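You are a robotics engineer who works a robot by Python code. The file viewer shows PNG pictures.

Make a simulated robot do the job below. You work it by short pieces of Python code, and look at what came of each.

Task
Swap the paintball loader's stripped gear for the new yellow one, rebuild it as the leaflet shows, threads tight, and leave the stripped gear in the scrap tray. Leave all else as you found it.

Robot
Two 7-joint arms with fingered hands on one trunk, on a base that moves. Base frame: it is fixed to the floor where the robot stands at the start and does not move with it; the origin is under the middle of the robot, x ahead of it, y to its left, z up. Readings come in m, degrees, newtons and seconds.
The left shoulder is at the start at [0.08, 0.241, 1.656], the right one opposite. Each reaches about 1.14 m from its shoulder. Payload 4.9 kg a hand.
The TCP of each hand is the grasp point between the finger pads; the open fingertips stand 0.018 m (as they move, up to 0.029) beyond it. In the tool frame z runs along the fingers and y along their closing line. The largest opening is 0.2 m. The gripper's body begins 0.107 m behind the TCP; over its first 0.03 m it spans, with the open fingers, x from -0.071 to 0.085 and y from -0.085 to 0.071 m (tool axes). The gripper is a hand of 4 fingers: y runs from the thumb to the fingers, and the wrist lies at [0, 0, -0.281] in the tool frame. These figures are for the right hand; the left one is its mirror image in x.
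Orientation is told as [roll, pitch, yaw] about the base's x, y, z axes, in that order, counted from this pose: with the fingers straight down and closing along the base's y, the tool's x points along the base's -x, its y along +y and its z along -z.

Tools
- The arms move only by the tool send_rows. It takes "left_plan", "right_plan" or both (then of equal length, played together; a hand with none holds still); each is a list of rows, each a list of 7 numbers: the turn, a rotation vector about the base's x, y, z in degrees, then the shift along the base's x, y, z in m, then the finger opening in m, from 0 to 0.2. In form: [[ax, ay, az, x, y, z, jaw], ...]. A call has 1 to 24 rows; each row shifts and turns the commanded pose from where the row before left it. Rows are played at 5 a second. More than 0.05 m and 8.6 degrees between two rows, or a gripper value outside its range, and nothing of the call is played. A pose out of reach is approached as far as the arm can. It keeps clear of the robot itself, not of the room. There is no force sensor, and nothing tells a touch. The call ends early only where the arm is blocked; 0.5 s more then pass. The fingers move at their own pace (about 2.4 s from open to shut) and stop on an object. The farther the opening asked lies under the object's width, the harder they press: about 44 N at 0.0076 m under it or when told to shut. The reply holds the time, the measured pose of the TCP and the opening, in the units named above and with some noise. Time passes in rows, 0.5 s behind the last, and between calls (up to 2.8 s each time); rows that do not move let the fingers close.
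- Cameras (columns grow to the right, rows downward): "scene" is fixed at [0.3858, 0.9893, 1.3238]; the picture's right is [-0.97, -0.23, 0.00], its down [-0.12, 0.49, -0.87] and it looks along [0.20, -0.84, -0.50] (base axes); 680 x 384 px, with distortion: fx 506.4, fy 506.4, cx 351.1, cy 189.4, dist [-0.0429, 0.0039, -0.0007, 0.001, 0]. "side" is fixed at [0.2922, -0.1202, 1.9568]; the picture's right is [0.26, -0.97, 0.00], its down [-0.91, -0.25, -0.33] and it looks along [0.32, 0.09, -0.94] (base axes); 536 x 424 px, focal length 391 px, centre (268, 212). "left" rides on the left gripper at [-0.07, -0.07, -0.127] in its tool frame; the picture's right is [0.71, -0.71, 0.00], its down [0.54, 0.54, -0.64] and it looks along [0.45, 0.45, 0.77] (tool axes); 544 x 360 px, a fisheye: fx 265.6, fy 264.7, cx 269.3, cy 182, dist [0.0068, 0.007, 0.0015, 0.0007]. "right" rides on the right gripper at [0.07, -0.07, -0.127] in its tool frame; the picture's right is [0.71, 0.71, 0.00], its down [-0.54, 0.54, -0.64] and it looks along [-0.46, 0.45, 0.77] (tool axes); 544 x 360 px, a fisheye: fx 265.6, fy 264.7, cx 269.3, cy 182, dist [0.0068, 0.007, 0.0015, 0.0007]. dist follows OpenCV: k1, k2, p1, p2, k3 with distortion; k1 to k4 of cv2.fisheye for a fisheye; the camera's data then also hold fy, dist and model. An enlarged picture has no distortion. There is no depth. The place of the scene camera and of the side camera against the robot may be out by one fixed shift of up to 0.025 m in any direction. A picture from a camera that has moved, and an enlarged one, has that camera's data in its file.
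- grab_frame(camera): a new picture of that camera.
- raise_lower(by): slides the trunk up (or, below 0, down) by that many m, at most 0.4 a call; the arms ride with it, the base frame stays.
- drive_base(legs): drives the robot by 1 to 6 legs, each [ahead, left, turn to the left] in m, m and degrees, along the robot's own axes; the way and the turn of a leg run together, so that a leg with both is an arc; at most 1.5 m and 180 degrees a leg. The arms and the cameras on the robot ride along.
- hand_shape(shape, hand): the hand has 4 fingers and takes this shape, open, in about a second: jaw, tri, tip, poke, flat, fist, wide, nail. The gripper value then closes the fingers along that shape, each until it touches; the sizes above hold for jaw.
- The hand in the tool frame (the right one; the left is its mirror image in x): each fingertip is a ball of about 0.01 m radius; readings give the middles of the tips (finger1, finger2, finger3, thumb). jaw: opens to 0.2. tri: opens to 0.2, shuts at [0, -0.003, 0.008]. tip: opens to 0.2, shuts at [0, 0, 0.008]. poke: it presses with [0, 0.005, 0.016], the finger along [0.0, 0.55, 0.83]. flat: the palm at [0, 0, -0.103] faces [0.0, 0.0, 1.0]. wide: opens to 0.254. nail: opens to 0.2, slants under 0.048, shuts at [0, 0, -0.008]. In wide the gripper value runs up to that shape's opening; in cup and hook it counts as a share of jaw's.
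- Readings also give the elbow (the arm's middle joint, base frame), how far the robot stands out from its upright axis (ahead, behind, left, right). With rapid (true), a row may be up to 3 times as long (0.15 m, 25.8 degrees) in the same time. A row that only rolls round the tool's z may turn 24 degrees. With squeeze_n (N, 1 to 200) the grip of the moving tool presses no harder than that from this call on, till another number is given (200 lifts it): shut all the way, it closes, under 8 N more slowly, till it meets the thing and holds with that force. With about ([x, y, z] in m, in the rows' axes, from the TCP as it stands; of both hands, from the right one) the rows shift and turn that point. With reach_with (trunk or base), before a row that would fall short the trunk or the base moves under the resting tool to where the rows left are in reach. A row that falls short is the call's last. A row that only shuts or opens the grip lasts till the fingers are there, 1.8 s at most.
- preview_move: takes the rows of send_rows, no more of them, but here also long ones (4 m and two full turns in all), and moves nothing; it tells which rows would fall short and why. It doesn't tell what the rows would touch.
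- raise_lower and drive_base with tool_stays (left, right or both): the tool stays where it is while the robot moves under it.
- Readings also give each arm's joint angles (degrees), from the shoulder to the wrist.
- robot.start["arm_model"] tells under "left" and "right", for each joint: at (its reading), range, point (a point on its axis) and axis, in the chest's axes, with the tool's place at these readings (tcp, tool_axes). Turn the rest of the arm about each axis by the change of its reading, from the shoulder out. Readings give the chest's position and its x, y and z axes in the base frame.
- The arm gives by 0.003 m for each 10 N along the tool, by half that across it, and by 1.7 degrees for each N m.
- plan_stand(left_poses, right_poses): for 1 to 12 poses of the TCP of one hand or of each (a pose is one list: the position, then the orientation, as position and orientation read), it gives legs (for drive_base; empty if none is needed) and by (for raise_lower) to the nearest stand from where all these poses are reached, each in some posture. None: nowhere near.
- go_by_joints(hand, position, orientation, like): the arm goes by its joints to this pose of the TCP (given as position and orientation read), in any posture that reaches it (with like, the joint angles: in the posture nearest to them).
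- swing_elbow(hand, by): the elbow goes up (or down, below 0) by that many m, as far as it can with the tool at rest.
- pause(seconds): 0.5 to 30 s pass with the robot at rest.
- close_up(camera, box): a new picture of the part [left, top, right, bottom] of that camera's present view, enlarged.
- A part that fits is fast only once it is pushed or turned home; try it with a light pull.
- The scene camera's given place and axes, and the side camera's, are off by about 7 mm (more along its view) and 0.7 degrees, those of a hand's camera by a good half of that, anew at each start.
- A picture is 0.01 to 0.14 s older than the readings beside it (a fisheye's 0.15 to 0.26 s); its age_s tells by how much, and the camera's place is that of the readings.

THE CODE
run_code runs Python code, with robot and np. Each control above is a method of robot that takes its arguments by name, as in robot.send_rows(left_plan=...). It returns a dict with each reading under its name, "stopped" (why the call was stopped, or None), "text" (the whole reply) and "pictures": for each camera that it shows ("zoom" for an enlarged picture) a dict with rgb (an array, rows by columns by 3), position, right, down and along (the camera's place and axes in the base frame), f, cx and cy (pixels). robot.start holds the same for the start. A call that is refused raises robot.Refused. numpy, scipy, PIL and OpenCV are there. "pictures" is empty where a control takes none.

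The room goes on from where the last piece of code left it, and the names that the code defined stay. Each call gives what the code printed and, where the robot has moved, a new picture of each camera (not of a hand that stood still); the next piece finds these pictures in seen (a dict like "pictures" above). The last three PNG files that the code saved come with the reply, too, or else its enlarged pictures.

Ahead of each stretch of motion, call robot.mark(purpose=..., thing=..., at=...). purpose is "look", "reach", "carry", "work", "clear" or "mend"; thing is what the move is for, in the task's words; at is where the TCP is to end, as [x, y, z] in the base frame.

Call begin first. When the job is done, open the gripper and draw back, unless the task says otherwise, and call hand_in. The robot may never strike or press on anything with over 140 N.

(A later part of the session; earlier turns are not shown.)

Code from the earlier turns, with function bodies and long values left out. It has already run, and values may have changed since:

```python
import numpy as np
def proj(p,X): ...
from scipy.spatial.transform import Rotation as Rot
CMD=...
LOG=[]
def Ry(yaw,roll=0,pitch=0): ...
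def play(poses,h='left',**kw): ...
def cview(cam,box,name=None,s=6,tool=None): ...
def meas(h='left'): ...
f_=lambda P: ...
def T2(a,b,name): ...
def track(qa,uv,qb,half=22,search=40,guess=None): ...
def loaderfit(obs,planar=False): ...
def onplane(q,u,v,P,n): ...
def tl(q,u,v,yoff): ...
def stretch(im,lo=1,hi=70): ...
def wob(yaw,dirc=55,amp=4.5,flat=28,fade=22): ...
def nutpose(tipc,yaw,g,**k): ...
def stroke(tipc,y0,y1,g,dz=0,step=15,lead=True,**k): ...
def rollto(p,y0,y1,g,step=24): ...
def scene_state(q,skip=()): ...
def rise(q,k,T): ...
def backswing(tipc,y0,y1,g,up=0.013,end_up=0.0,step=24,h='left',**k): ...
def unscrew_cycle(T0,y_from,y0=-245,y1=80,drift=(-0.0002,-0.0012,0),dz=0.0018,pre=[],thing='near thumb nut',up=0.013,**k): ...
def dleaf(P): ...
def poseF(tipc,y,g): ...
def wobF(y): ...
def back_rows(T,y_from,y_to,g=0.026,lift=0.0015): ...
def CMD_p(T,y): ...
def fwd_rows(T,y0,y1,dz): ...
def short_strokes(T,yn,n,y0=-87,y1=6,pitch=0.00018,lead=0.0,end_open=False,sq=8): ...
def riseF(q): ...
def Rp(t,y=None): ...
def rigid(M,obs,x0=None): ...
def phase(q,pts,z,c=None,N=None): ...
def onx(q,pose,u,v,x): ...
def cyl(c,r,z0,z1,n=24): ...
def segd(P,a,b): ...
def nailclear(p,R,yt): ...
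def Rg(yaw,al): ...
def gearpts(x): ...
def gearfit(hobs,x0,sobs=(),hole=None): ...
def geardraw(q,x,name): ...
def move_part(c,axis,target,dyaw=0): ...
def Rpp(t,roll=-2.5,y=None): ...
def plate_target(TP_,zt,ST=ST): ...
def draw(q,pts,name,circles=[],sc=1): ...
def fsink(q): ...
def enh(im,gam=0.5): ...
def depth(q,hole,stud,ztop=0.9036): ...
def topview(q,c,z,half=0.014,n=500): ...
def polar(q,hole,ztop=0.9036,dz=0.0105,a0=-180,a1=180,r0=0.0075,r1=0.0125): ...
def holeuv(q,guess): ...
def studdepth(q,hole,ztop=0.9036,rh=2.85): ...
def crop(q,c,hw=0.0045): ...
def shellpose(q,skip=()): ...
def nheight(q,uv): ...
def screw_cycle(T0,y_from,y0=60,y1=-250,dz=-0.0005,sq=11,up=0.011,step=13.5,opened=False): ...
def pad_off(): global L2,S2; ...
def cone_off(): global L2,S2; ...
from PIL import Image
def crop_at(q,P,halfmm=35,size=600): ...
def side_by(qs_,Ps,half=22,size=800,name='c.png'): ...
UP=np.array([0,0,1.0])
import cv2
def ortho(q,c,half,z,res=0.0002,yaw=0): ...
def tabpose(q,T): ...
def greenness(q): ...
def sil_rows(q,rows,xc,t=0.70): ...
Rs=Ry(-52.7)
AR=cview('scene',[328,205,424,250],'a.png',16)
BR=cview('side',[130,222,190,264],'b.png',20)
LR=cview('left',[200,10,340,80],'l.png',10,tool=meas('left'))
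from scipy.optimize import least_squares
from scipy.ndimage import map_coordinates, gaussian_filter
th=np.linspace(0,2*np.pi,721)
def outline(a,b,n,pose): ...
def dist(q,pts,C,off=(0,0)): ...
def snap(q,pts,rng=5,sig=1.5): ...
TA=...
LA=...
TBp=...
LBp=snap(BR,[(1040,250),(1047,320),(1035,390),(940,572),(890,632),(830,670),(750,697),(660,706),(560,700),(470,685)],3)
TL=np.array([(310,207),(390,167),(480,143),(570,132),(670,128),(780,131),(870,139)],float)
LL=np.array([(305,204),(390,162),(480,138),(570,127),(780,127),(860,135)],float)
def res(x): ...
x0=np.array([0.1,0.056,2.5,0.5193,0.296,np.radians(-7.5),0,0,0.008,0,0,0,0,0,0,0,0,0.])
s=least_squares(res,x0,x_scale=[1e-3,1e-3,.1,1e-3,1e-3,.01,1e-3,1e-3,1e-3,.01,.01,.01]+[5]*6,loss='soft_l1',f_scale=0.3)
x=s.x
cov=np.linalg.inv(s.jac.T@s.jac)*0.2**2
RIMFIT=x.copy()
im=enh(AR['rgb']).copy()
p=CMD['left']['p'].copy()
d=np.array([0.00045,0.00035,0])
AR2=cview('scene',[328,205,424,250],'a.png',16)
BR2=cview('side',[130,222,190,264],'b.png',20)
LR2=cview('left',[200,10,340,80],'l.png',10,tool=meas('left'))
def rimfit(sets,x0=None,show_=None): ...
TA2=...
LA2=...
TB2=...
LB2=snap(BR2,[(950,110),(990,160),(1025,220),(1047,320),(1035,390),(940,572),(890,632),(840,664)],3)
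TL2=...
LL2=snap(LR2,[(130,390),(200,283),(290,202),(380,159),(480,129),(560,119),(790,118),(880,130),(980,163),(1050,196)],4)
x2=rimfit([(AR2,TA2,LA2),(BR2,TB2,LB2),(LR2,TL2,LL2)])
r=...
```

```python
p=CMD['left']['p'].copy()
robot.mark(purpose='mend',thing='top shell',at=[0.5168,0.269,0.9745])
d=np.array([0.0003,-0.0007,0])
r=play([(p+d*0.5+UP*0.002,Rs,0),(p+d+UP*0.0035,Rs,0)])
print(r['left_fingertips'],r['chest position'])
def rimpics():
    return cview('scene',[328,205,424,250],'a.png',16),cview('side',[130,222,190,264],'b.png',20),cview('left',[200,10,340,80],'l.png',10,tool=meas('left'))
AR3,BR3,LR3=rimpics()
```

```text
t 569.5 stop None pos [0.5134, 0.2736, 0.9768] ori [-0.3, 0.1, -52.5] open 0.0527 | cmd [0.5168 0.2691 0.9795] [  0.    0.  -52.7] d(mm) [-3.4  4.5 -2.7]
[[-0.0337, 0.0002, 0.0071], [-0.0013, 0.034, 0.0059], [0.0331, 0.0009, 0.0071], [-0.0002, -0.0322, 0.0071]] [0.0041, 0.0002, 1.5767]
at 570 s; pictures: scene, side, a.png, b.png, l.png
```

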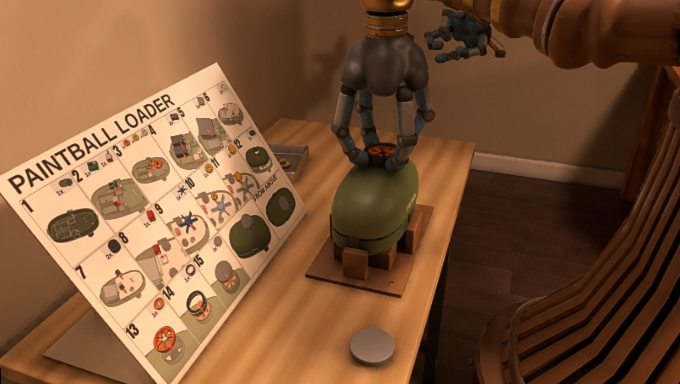

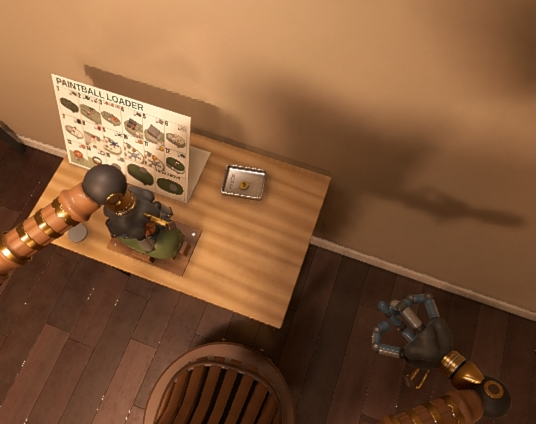

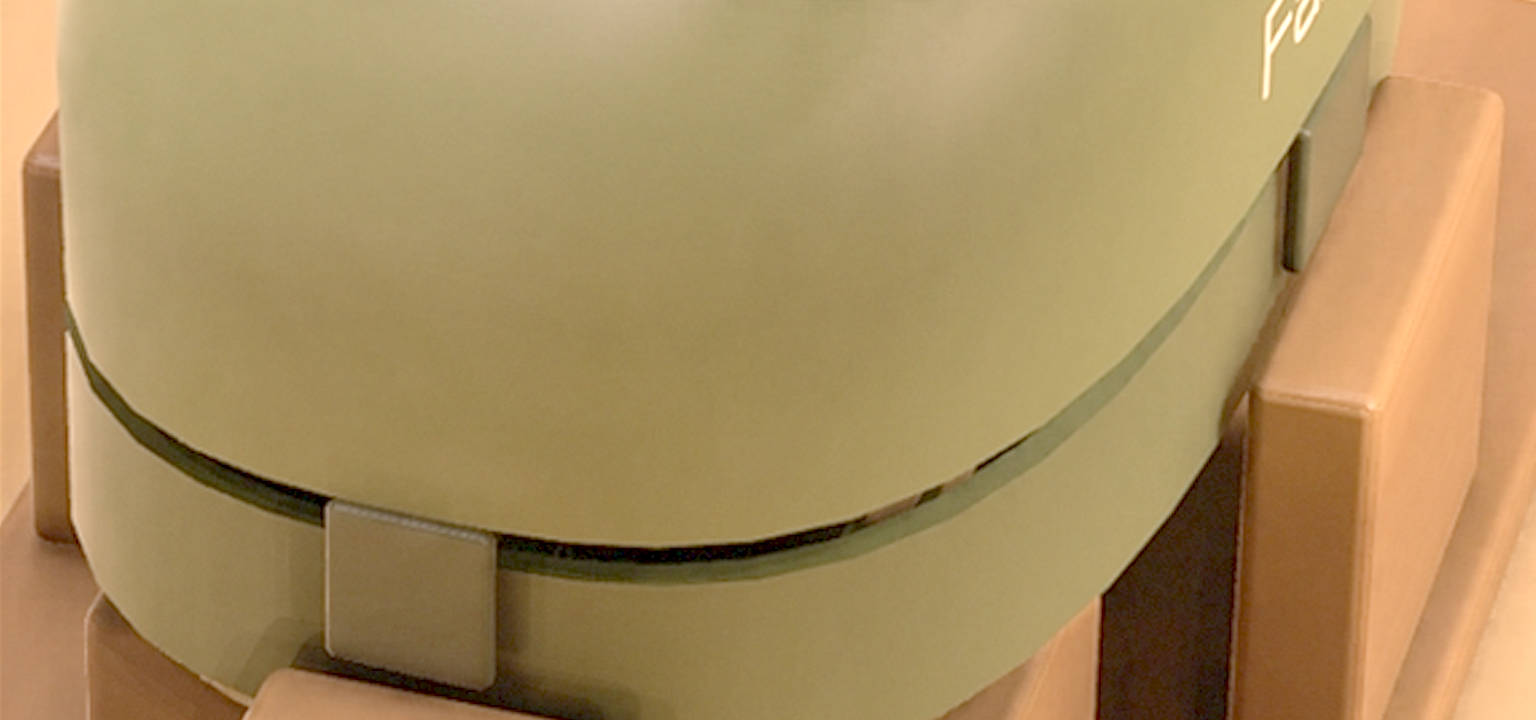

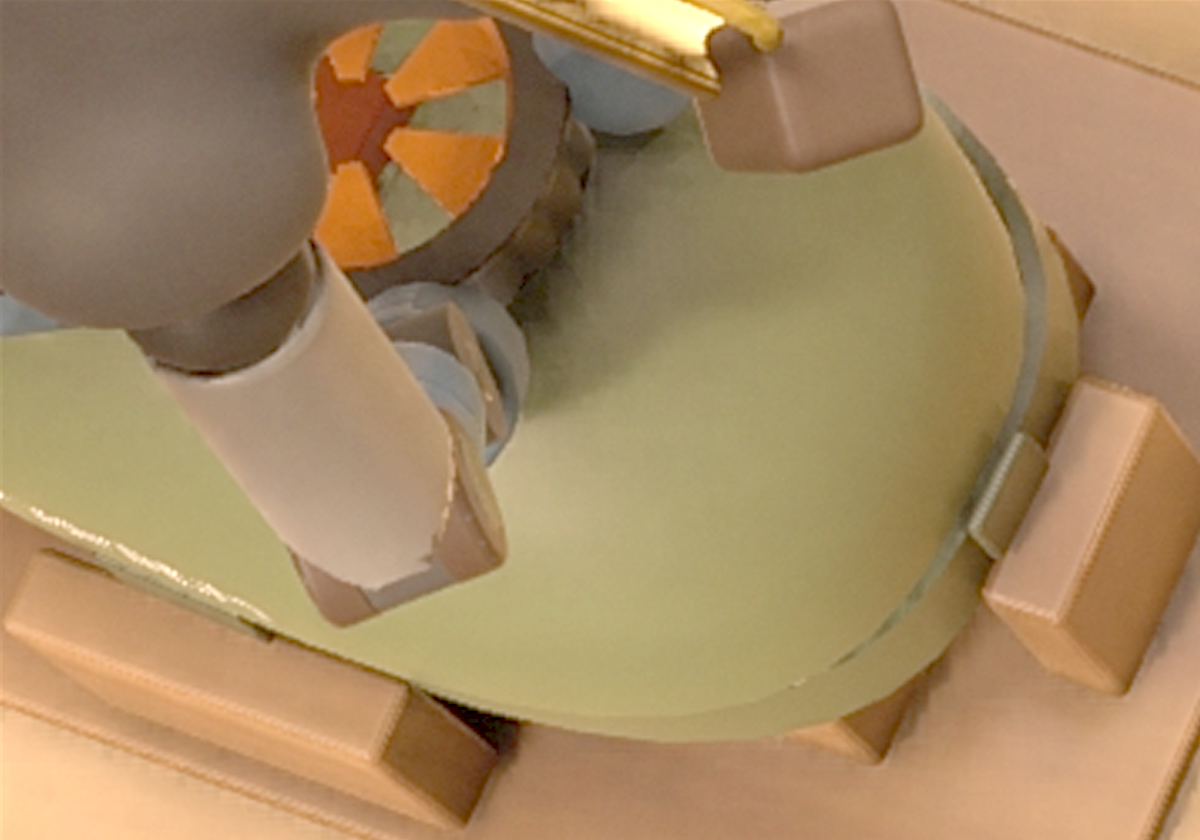

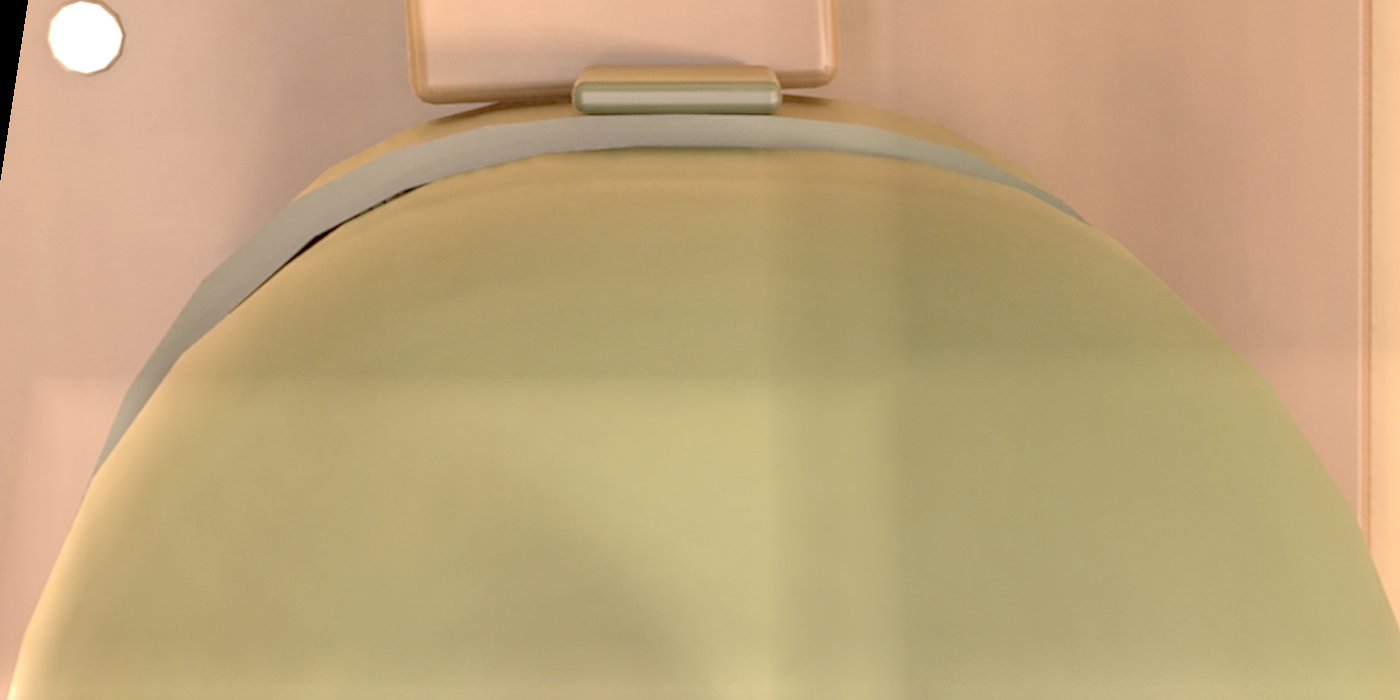

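```python
def autosnap(q,C,off,thr,rng=6,sel=None):
    uv=proj(q,C)+off; return snap(q,uv[sel],rng)
TA3=snap(AR3,TA2,7); LA3=snap(AR3,LA2,4); TB3=snap(BR3,TB2,3); LB3=snap(BR3,LB2,2); TL3=snap(LR3,TL2,4); LL3=snap(LR3,LL2,4)
x3=rimfit([(AR3,TA3,LA3),(BR3,TB3,LB3),(LR3,TL3[1:-1],LL3)],x2)
def rimdraw(q,x,i,pts,name):
    im=enh(q['rgb']).copy()
    for C_,col in((outline(*x[:3],[x[3],x[4],0.8915,x[5],0,0]),(0,0,255)),(outline(*x[:3],[x[3]+x[6],x[4]+x[7],0.8915+x[8],x[5]+x[9],x[10],x[11]]),(255,0,0))):
        cv2.polylines(im,[np.round((proj(q,C_)+x[12+2*i:14+2*i])*8).astype(np.int32)],False,col,1,cv2.LINE_AA,3)
    for u in pts: cv2.circle(im,tuple(int(round(v)) for v in u),3,(255,255,255),1)
    Image.fromarray(im).save(name)
rimdraw(AR3,x3,0,np.vstack([TA3,LA3]),'a.png'); rimdraw(BR3,x3,1,np.vstack([TB3,LB3]),'b.png'); rimdraw(LR3,x3,2,np.vstack([TL3,LL3]),'l.png')
```

```text
lower [0.5197 0.2979] -7.24 d mm [-1.5   2.35  3.42] yaw,rx,ry [-1.14  1.26  1.03] rms 0.261
at 570 s; pictures: a.png, b.png, l.png
```

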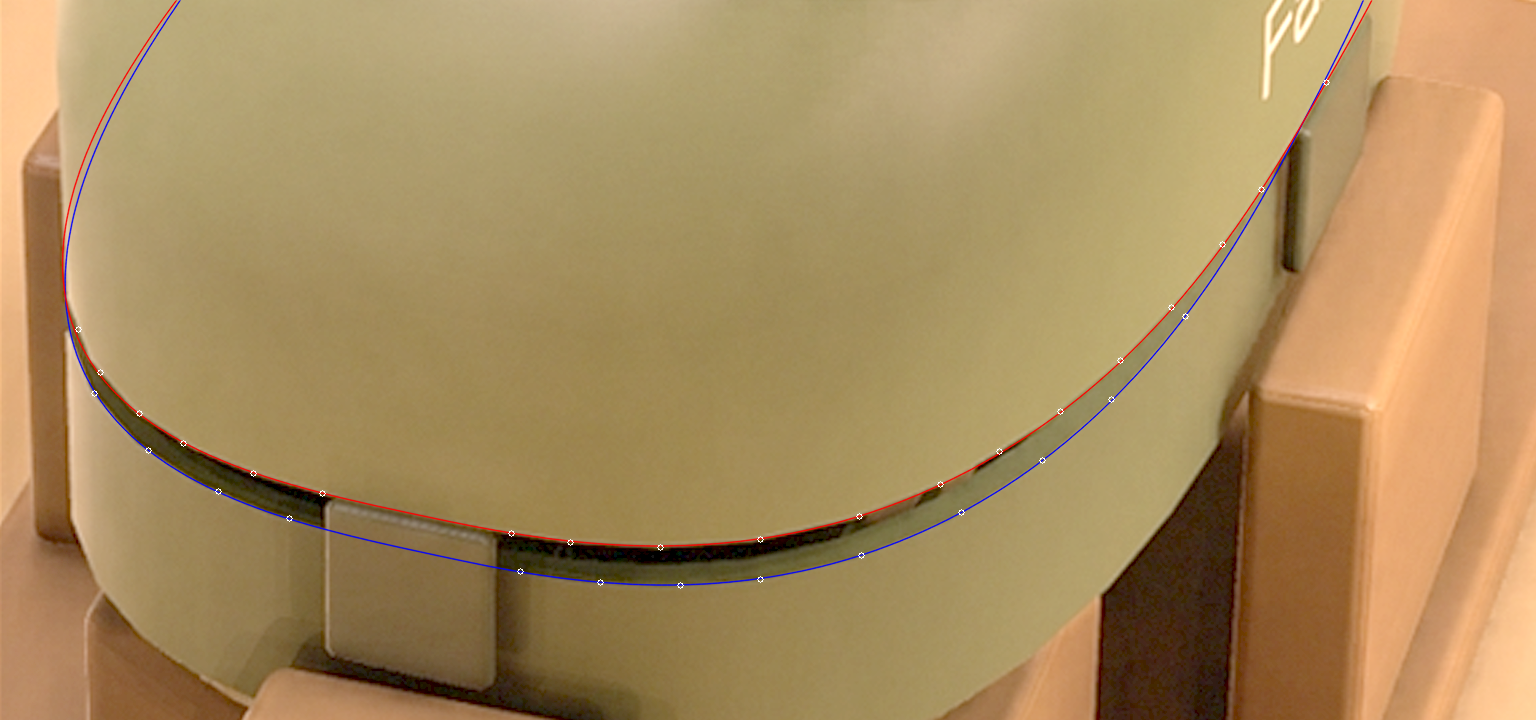

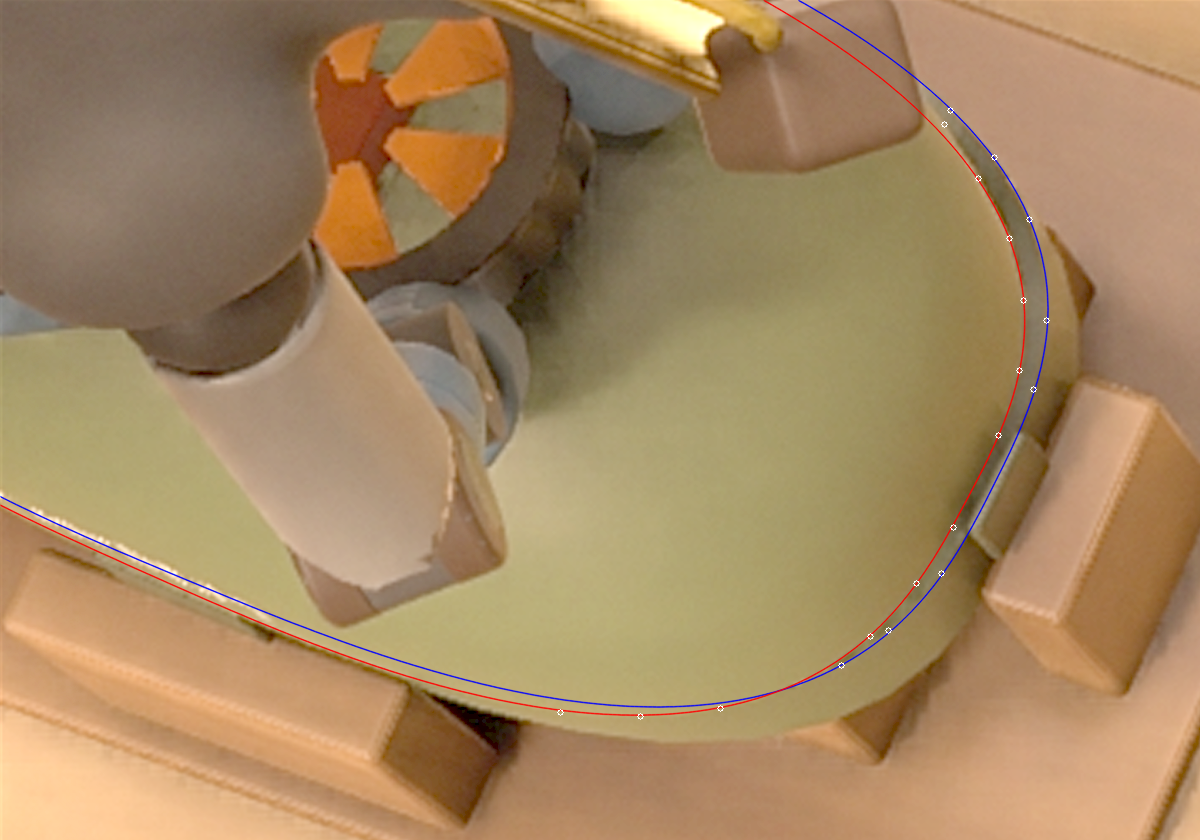

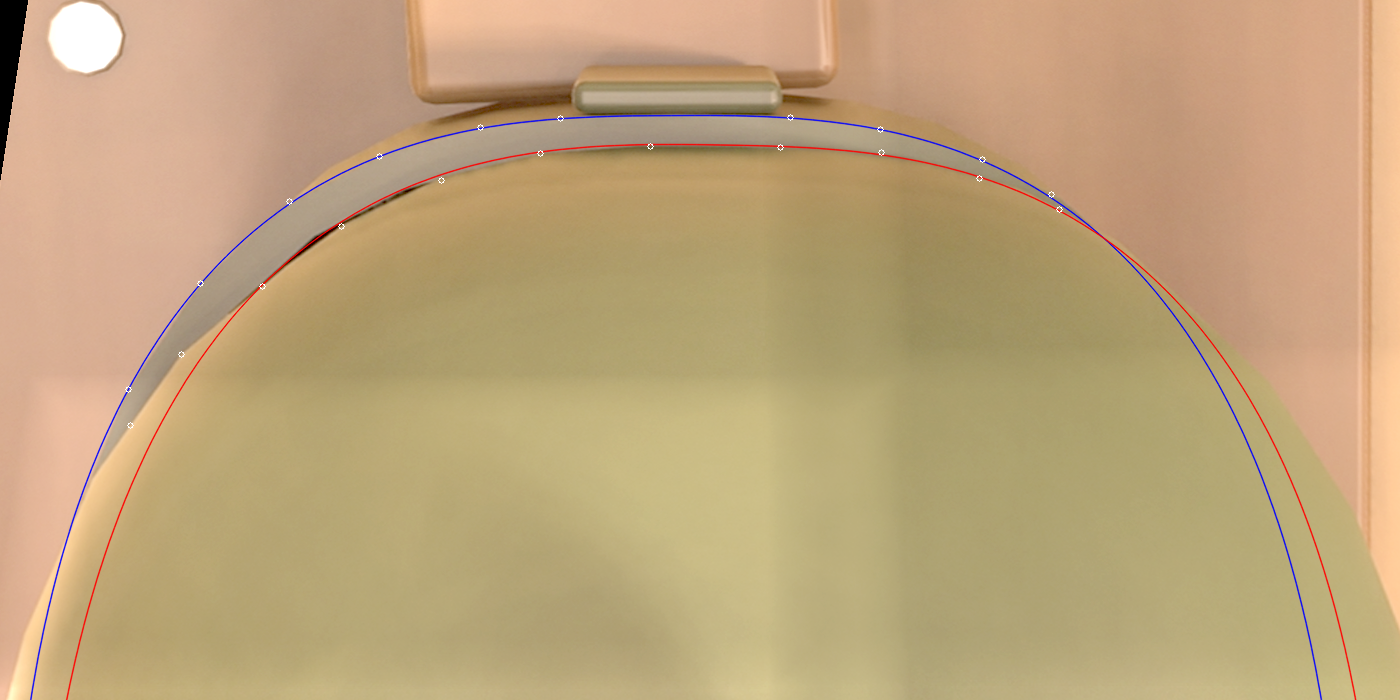

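```python
p=CMD['left']['p'].copy(); d=np.array([0.0024,-0.0030,0]); Rs=Ry(-51.6)
r=play([(p+d*0.4,Ry(-52.25),0),(p+d*0.8,Ry(-51.8),0),(p+d,Rs,0)])
print(r['left_fingertips'],r['chest position'])
AR4,BR4,LR4=rimpics()
```

```text
t 570.4 stop None pos [0.5171, 0.2695, 0.9771] ori [0.0, 0.0, -51.5] open 0.0525 | cmd [0.5192 0.2661 0.9795] [  0.    0.  -51.6] d(mm) [-2.1  3.5 -2.4]
[[-0.033, 0.0001, 0.0069], [0.0005, 0.0328, 0.0066], [0.0317, 0.0009, 0.0064], [0.0005, -0.0323, 0.005]] [0.004, 0.0003, 1.5768]
at 570 s; pictures: scene, left, side, a.png, b.png, l.png
```

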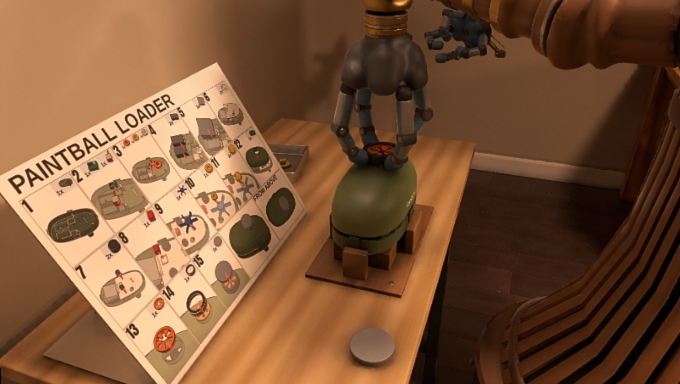

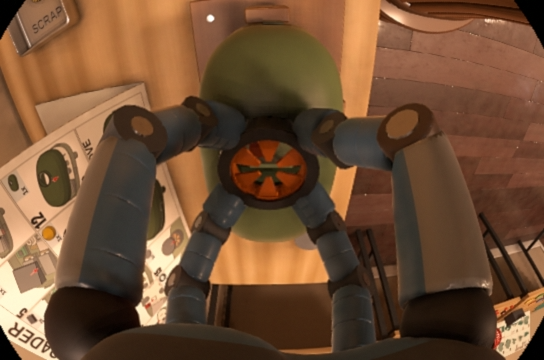

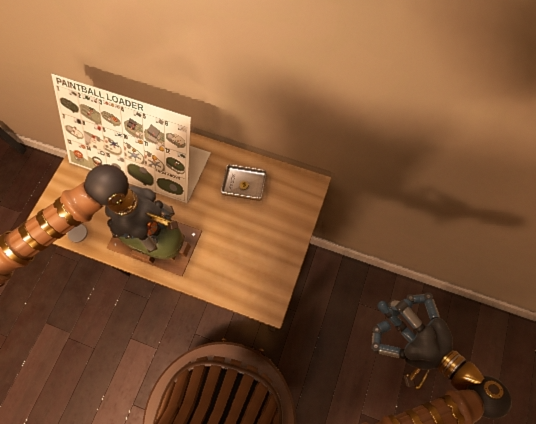

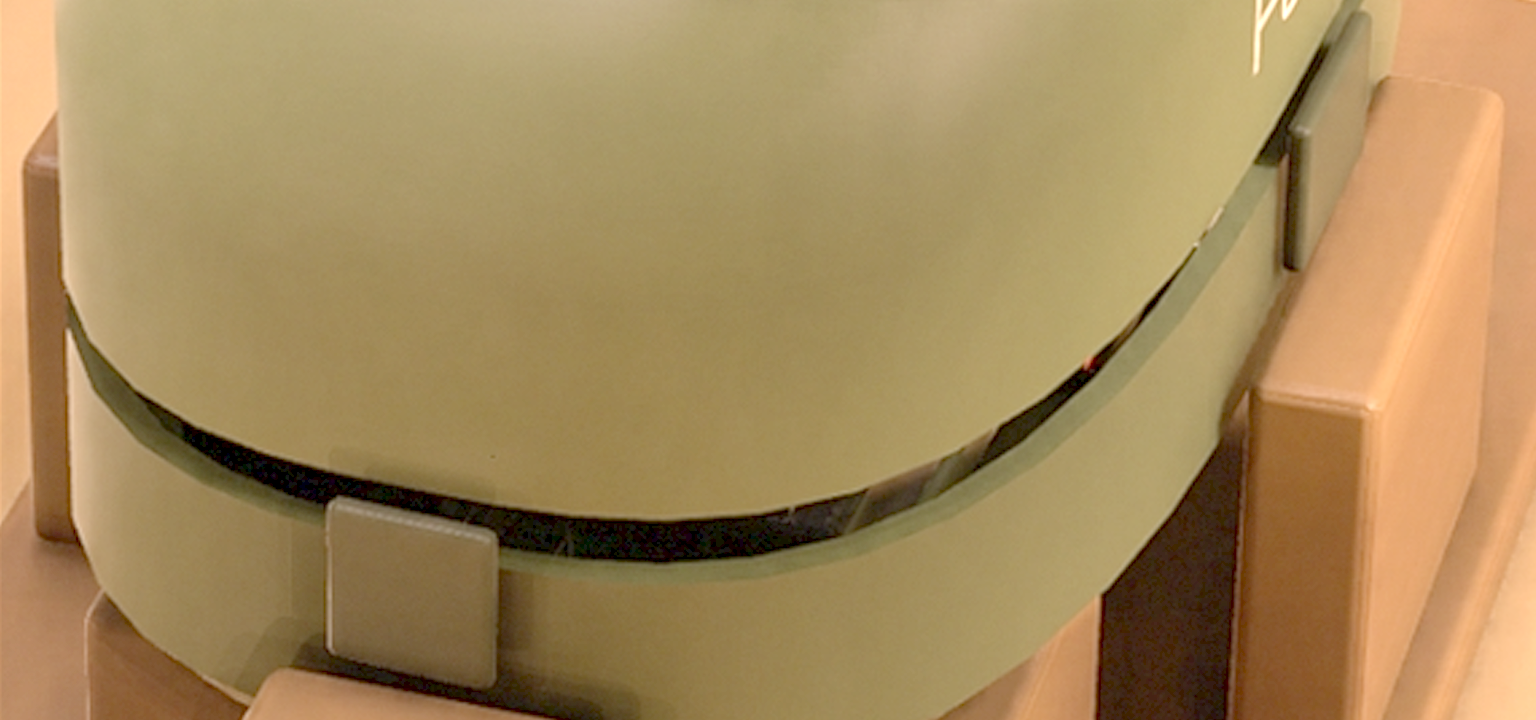

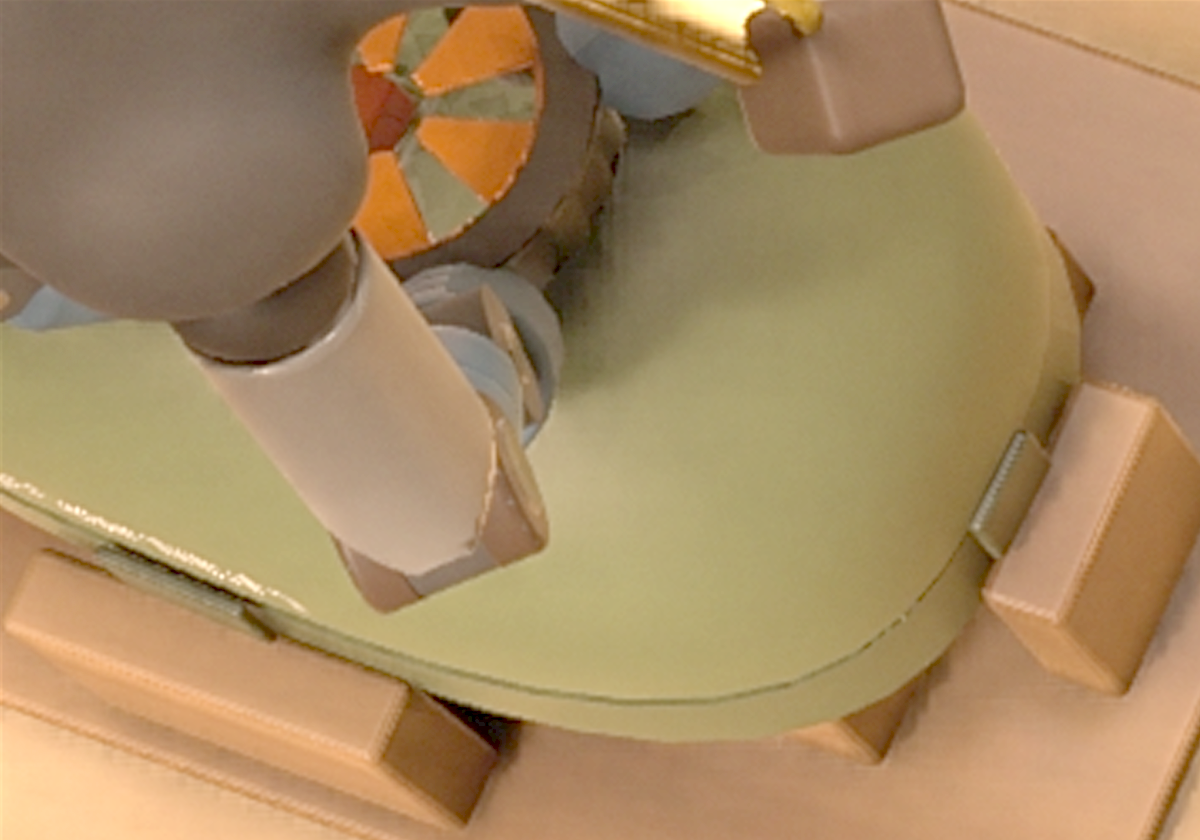

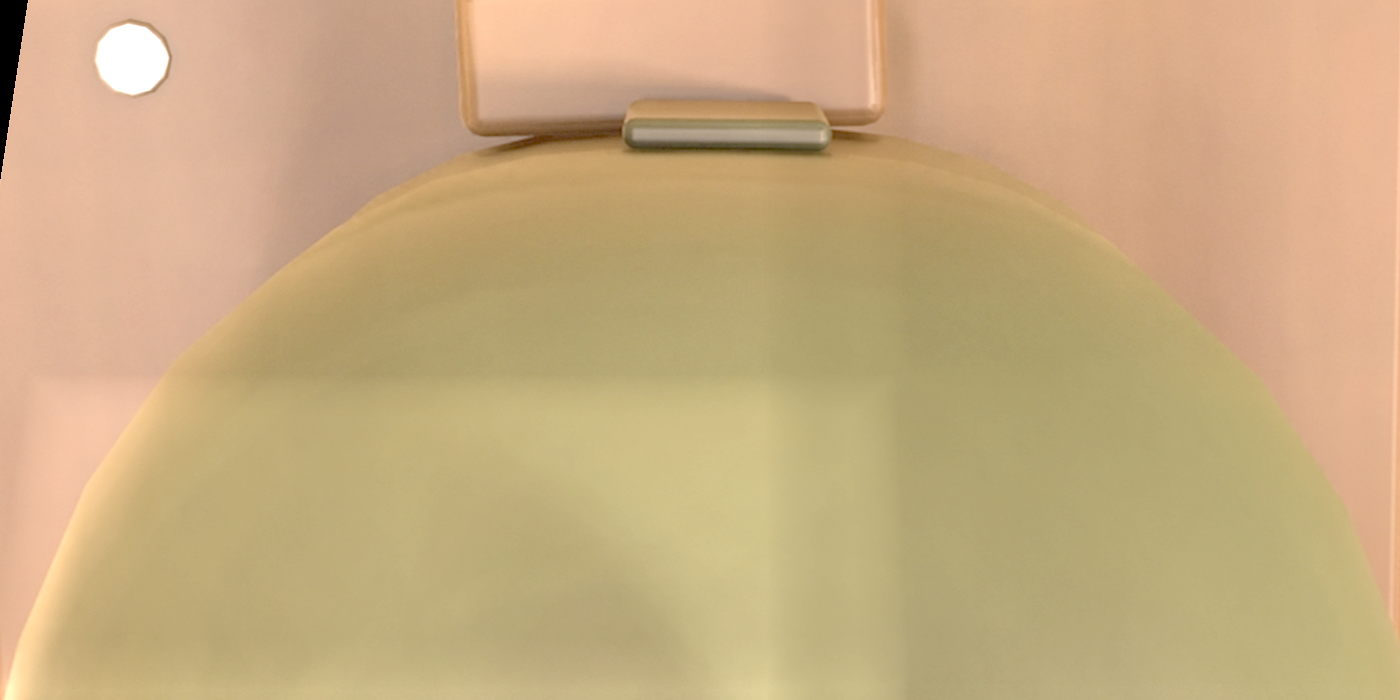

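```python
TA4=snap(AR4,[(72,300),(100,350),(135,389),(180,419),(250,451),(320,470),(400,488),(490,507),(570,517),(660,521),(760,513),(860,490),(940,460),(1000,425),(1060,381),(1120,331),(1170,275),(1220,208),(1255,158),(1305,68)],6); LA4=snap(AR4,LA3,4)
TB4=snap(BR4,[(935,583),(880,634),(800,678),(720,697),(640,699),(560,692),(470,677),(400,657),(330,634),(50,508)],3); LB4=snap(BR4,[(890,631),(830,668),(750,697),(660,706),(560,699),(470,684),(380,657)],3)
TL4=np.array([(400,193),(470,171),(540,158),(610,152),(850,154),(920,164),(1000,187)],float); LL4=TL4.copy()
x4=rimfit([(AR4,TA4,LA4),(BR4,TB4,LB4),(LR4,TL4,LL4)],RIMFIT)
rimdraw(AR4,x4,0,np.vstack([TA4,LA4]),'a.png'); rimdraw(BR4,x4,1,np.vstack([TB4,LB4]),'b.png')
```

```text
lower [0.5198 0.2978] -7.19 d mm [ 0.3  -0.34  4.27] yaw,rx,ry [-0.23  1.25  0.85] rms 0.145
at 570 s; pictures: a.png, b.png
```

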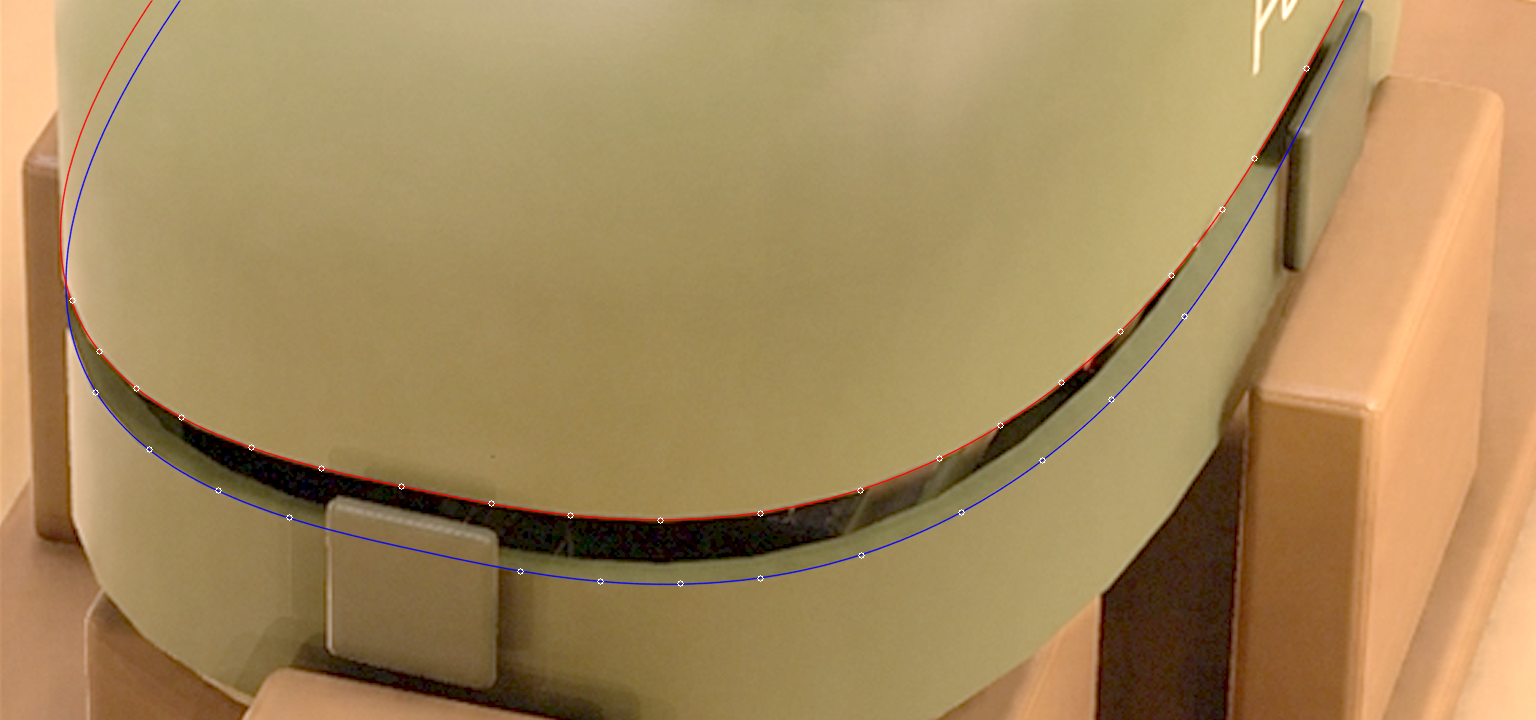

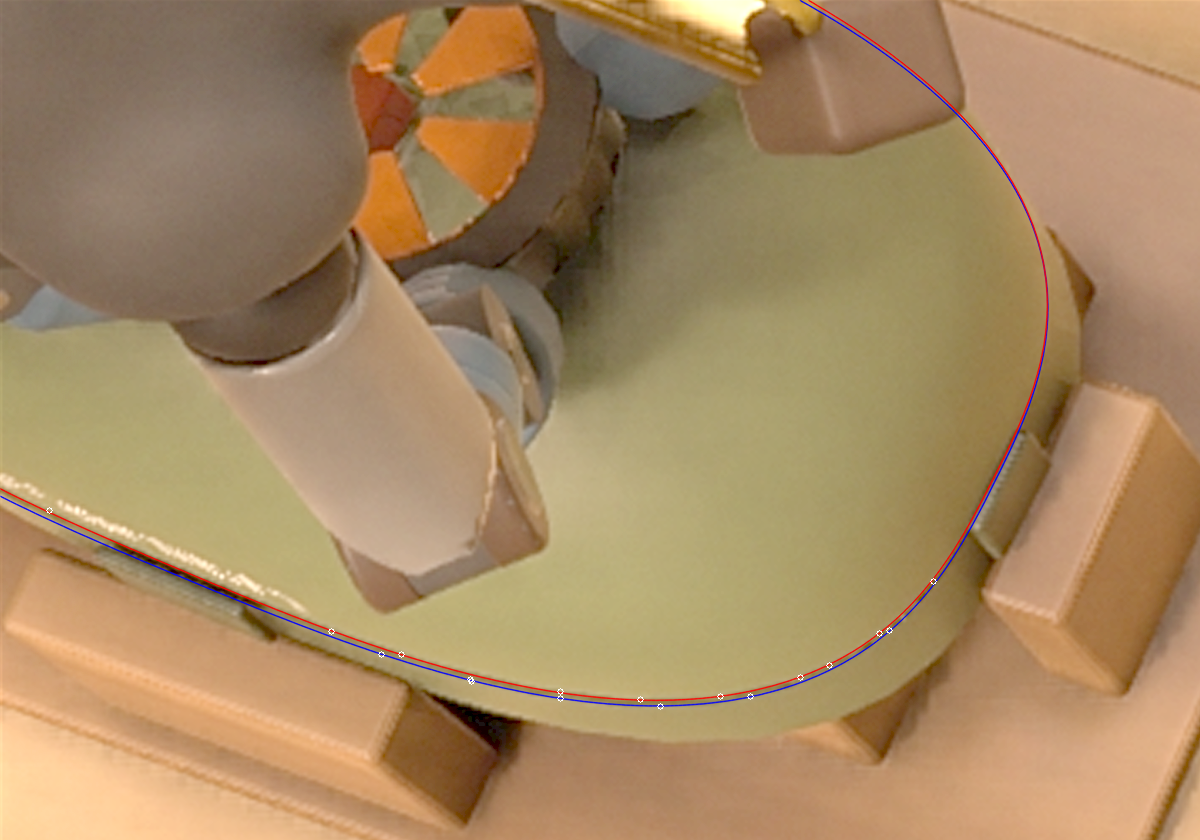

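```python
p=CMD['left']['p'].copy()
robot.mark(purpose='work',thing='top shell',at=[float(p[0]),float(p[1]),0.970])
r=play([(p-UP*0.002,Rs,0),(p-UP*0.004,Rs,0),(p-UP*0.0055,Rs,0)])
print(r['left_fingertips'],r['chest position'])
AR5,BR5,LR5=rimpics()
```

```text
t 571.4 stop None pos [0.5169, 0.271, 0.9724] ori [0.0, 0.0, -51.5] open 0.0525 | cmd [0.5192 0.2661 0.974 ] [  0.    0.  -51.6] d(mm) [-2.3  5.  -1.6]
[[-0.0319, 0.0005, 0.006], [0.0002, 0.0342, 0.0068], [0.0339, 0.001, 0.0074], [0.0005, -0.0323, 0.005]] [0.0029, 0.0016, 1.5756]
at 571 s; pictures: scene, left, side, a.png, b.png, l.png
```

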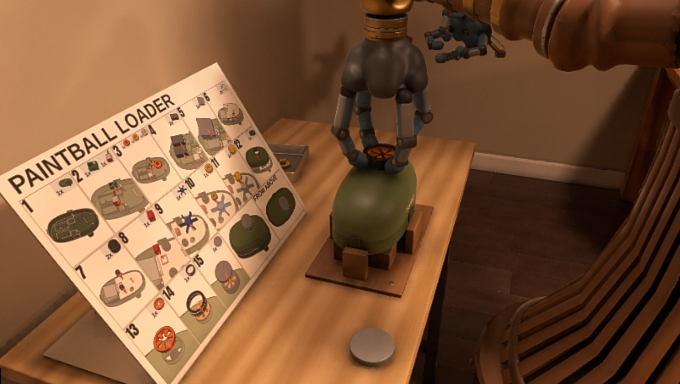

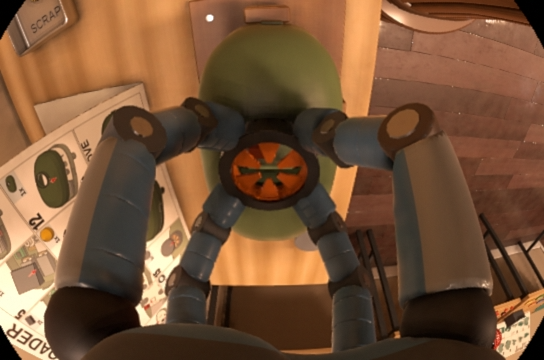

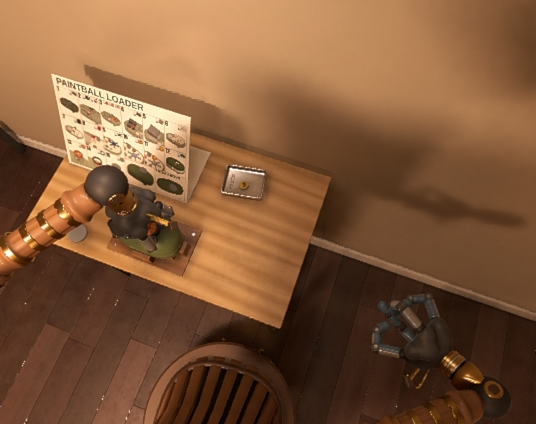

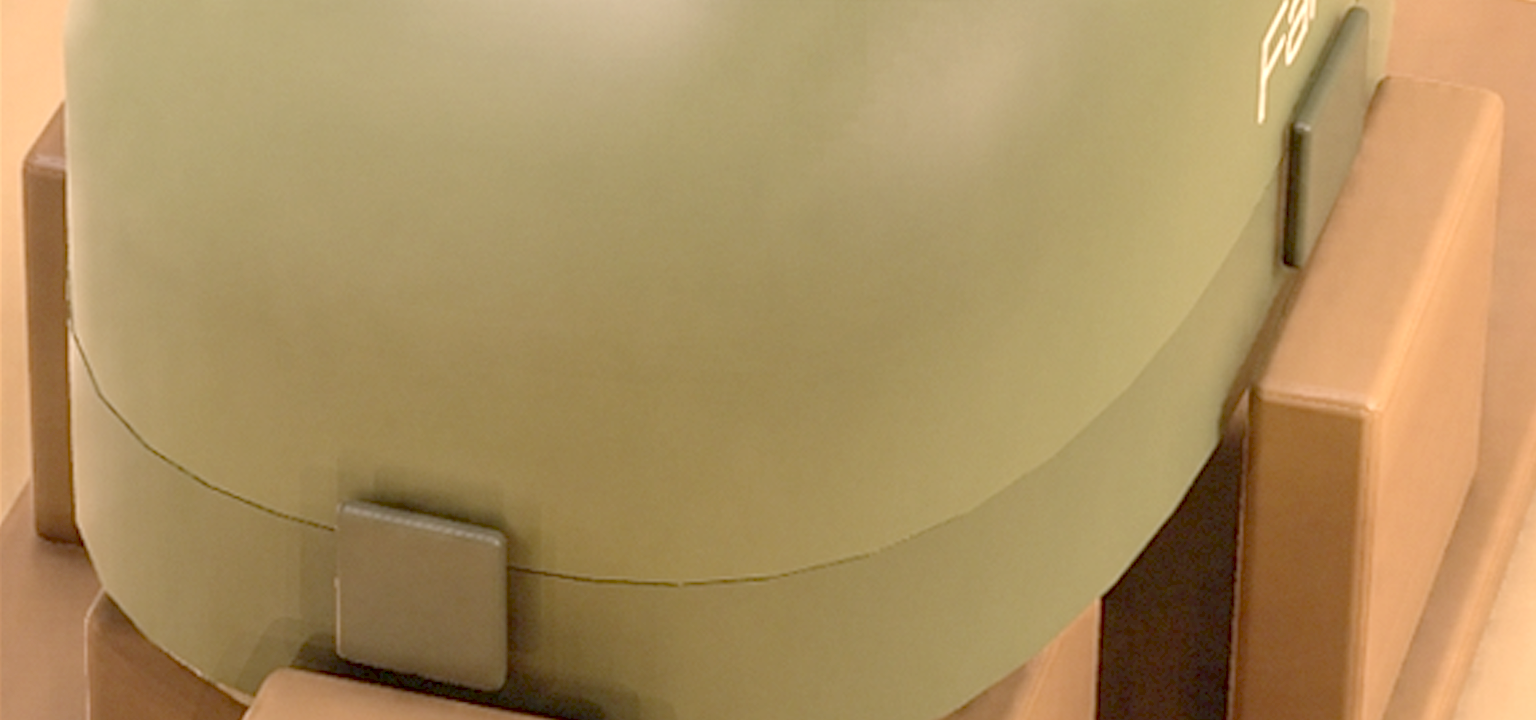

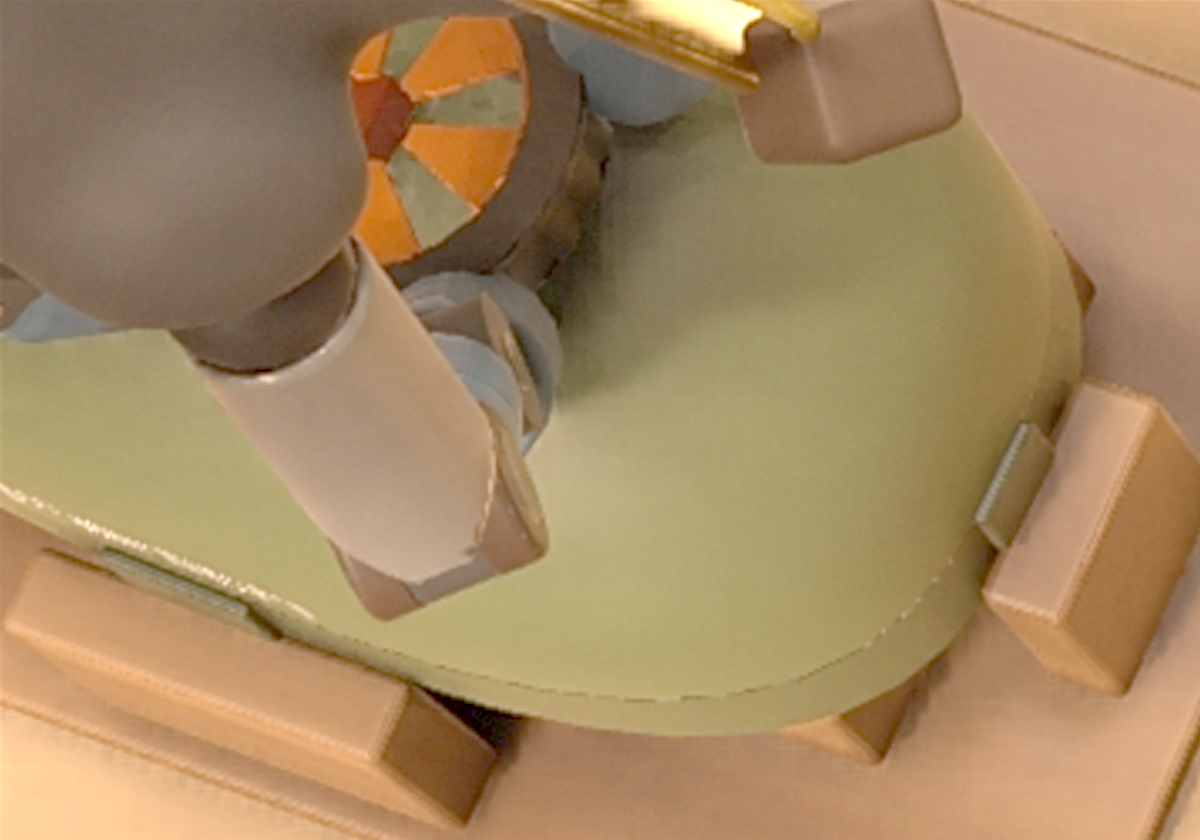

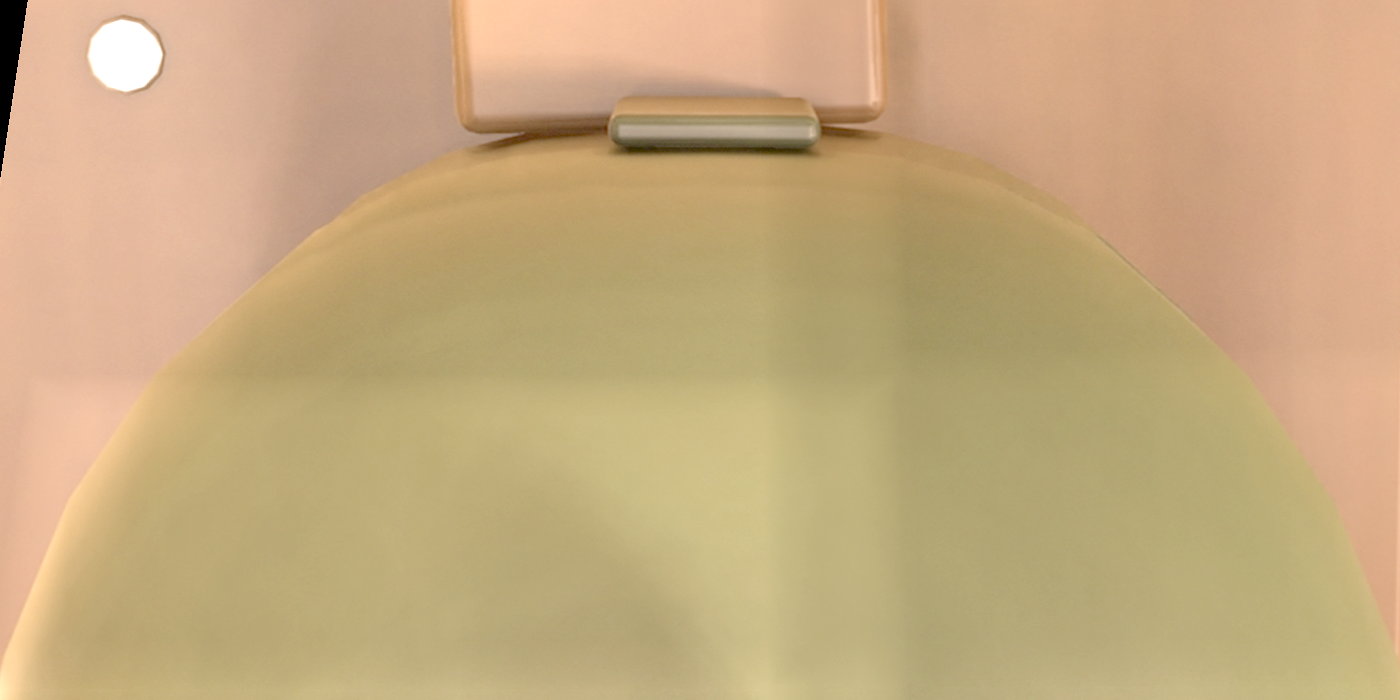

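```python
p=CMD['left']['p'].copy(); d=np.array([-0.0006,0.0008,0])
r=play([(p+d*0.5-UP*0.0015,Rs,0),(p+d-UP*0.003,Rs,0),(p+d-UP*0.0045,Rs,0)],squeeze_n=18)
print(r['left_fingertips'],r['chest position'])
AR6=cview('scene',[328,205,424,250],'b.png',16)
p=CMD['left']['p'].copy()
r=play([(p+UP*0.003,Rs,0),(p+UP*0.006,Rs,0),(p+UP*0.008,Rs,0),(p+UP*0.009,Rs,0)])
AR7=cview('scene',[328,205,424,250],'a.png',16)
for uv in[(420,600),(1300,140),(1375,410),(660,583)]:
    print(uv,track(AR5,uv,AR6,half=70,search=40)[1:],track(AR5,uv,AR7,half=70,search=40)[1:])
```

```text
t 572.4 stop None pos [0.5169, 0.2709, 0.972] ori [0.2, 0.2, -51.7] open 0.052 | cmd [0.5186 0.2669 0.9695] [  0.    0.  -51.6] d(mm) [-1.7  4.   2.5]
[[-0.0319, 0.0007, 0.0059], [0.0002, 0.0342, 0.0068], [0.0333, 0.001, 0.0073], [0.0004, -0.0314, 0.006]] [0.0019, 0.0007, 1.5762]
t 573.5 stop None pos [0.5177, 0.2714, 0.9734] ori [-0.2, 0.0, -51.8] open 0.0518 | cmd [0.5186 0.2669 0.9785] [  0.    0.  -51.6] d(mm) [-0.9  4.5 -5.1]
(420, 600) (array([-0.2036,  0.1245], dtype=float32), 0.81) (array([-2.1663, -5.9869], dtype=float32), 0.77)
(1300, 140) (array([0.2631, 0.8449], dtype=float32), 0.97) (array([ 0.0628, -8.5042], dtype=float32), 0.94)
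(1375, 410) (array([0.1811, 0.1457], dtype=float32), 0.96) (array([0.1637, 0.1518], dtype=float32), 0.96)
(660, 583) (array([4.3998, 0.5434], dtype=float32), 0.81) (array([-2.3056, -6.2295], dtype=float32), 0.76)
at 574 s; pictures: scene, side, b.png, a.png
```

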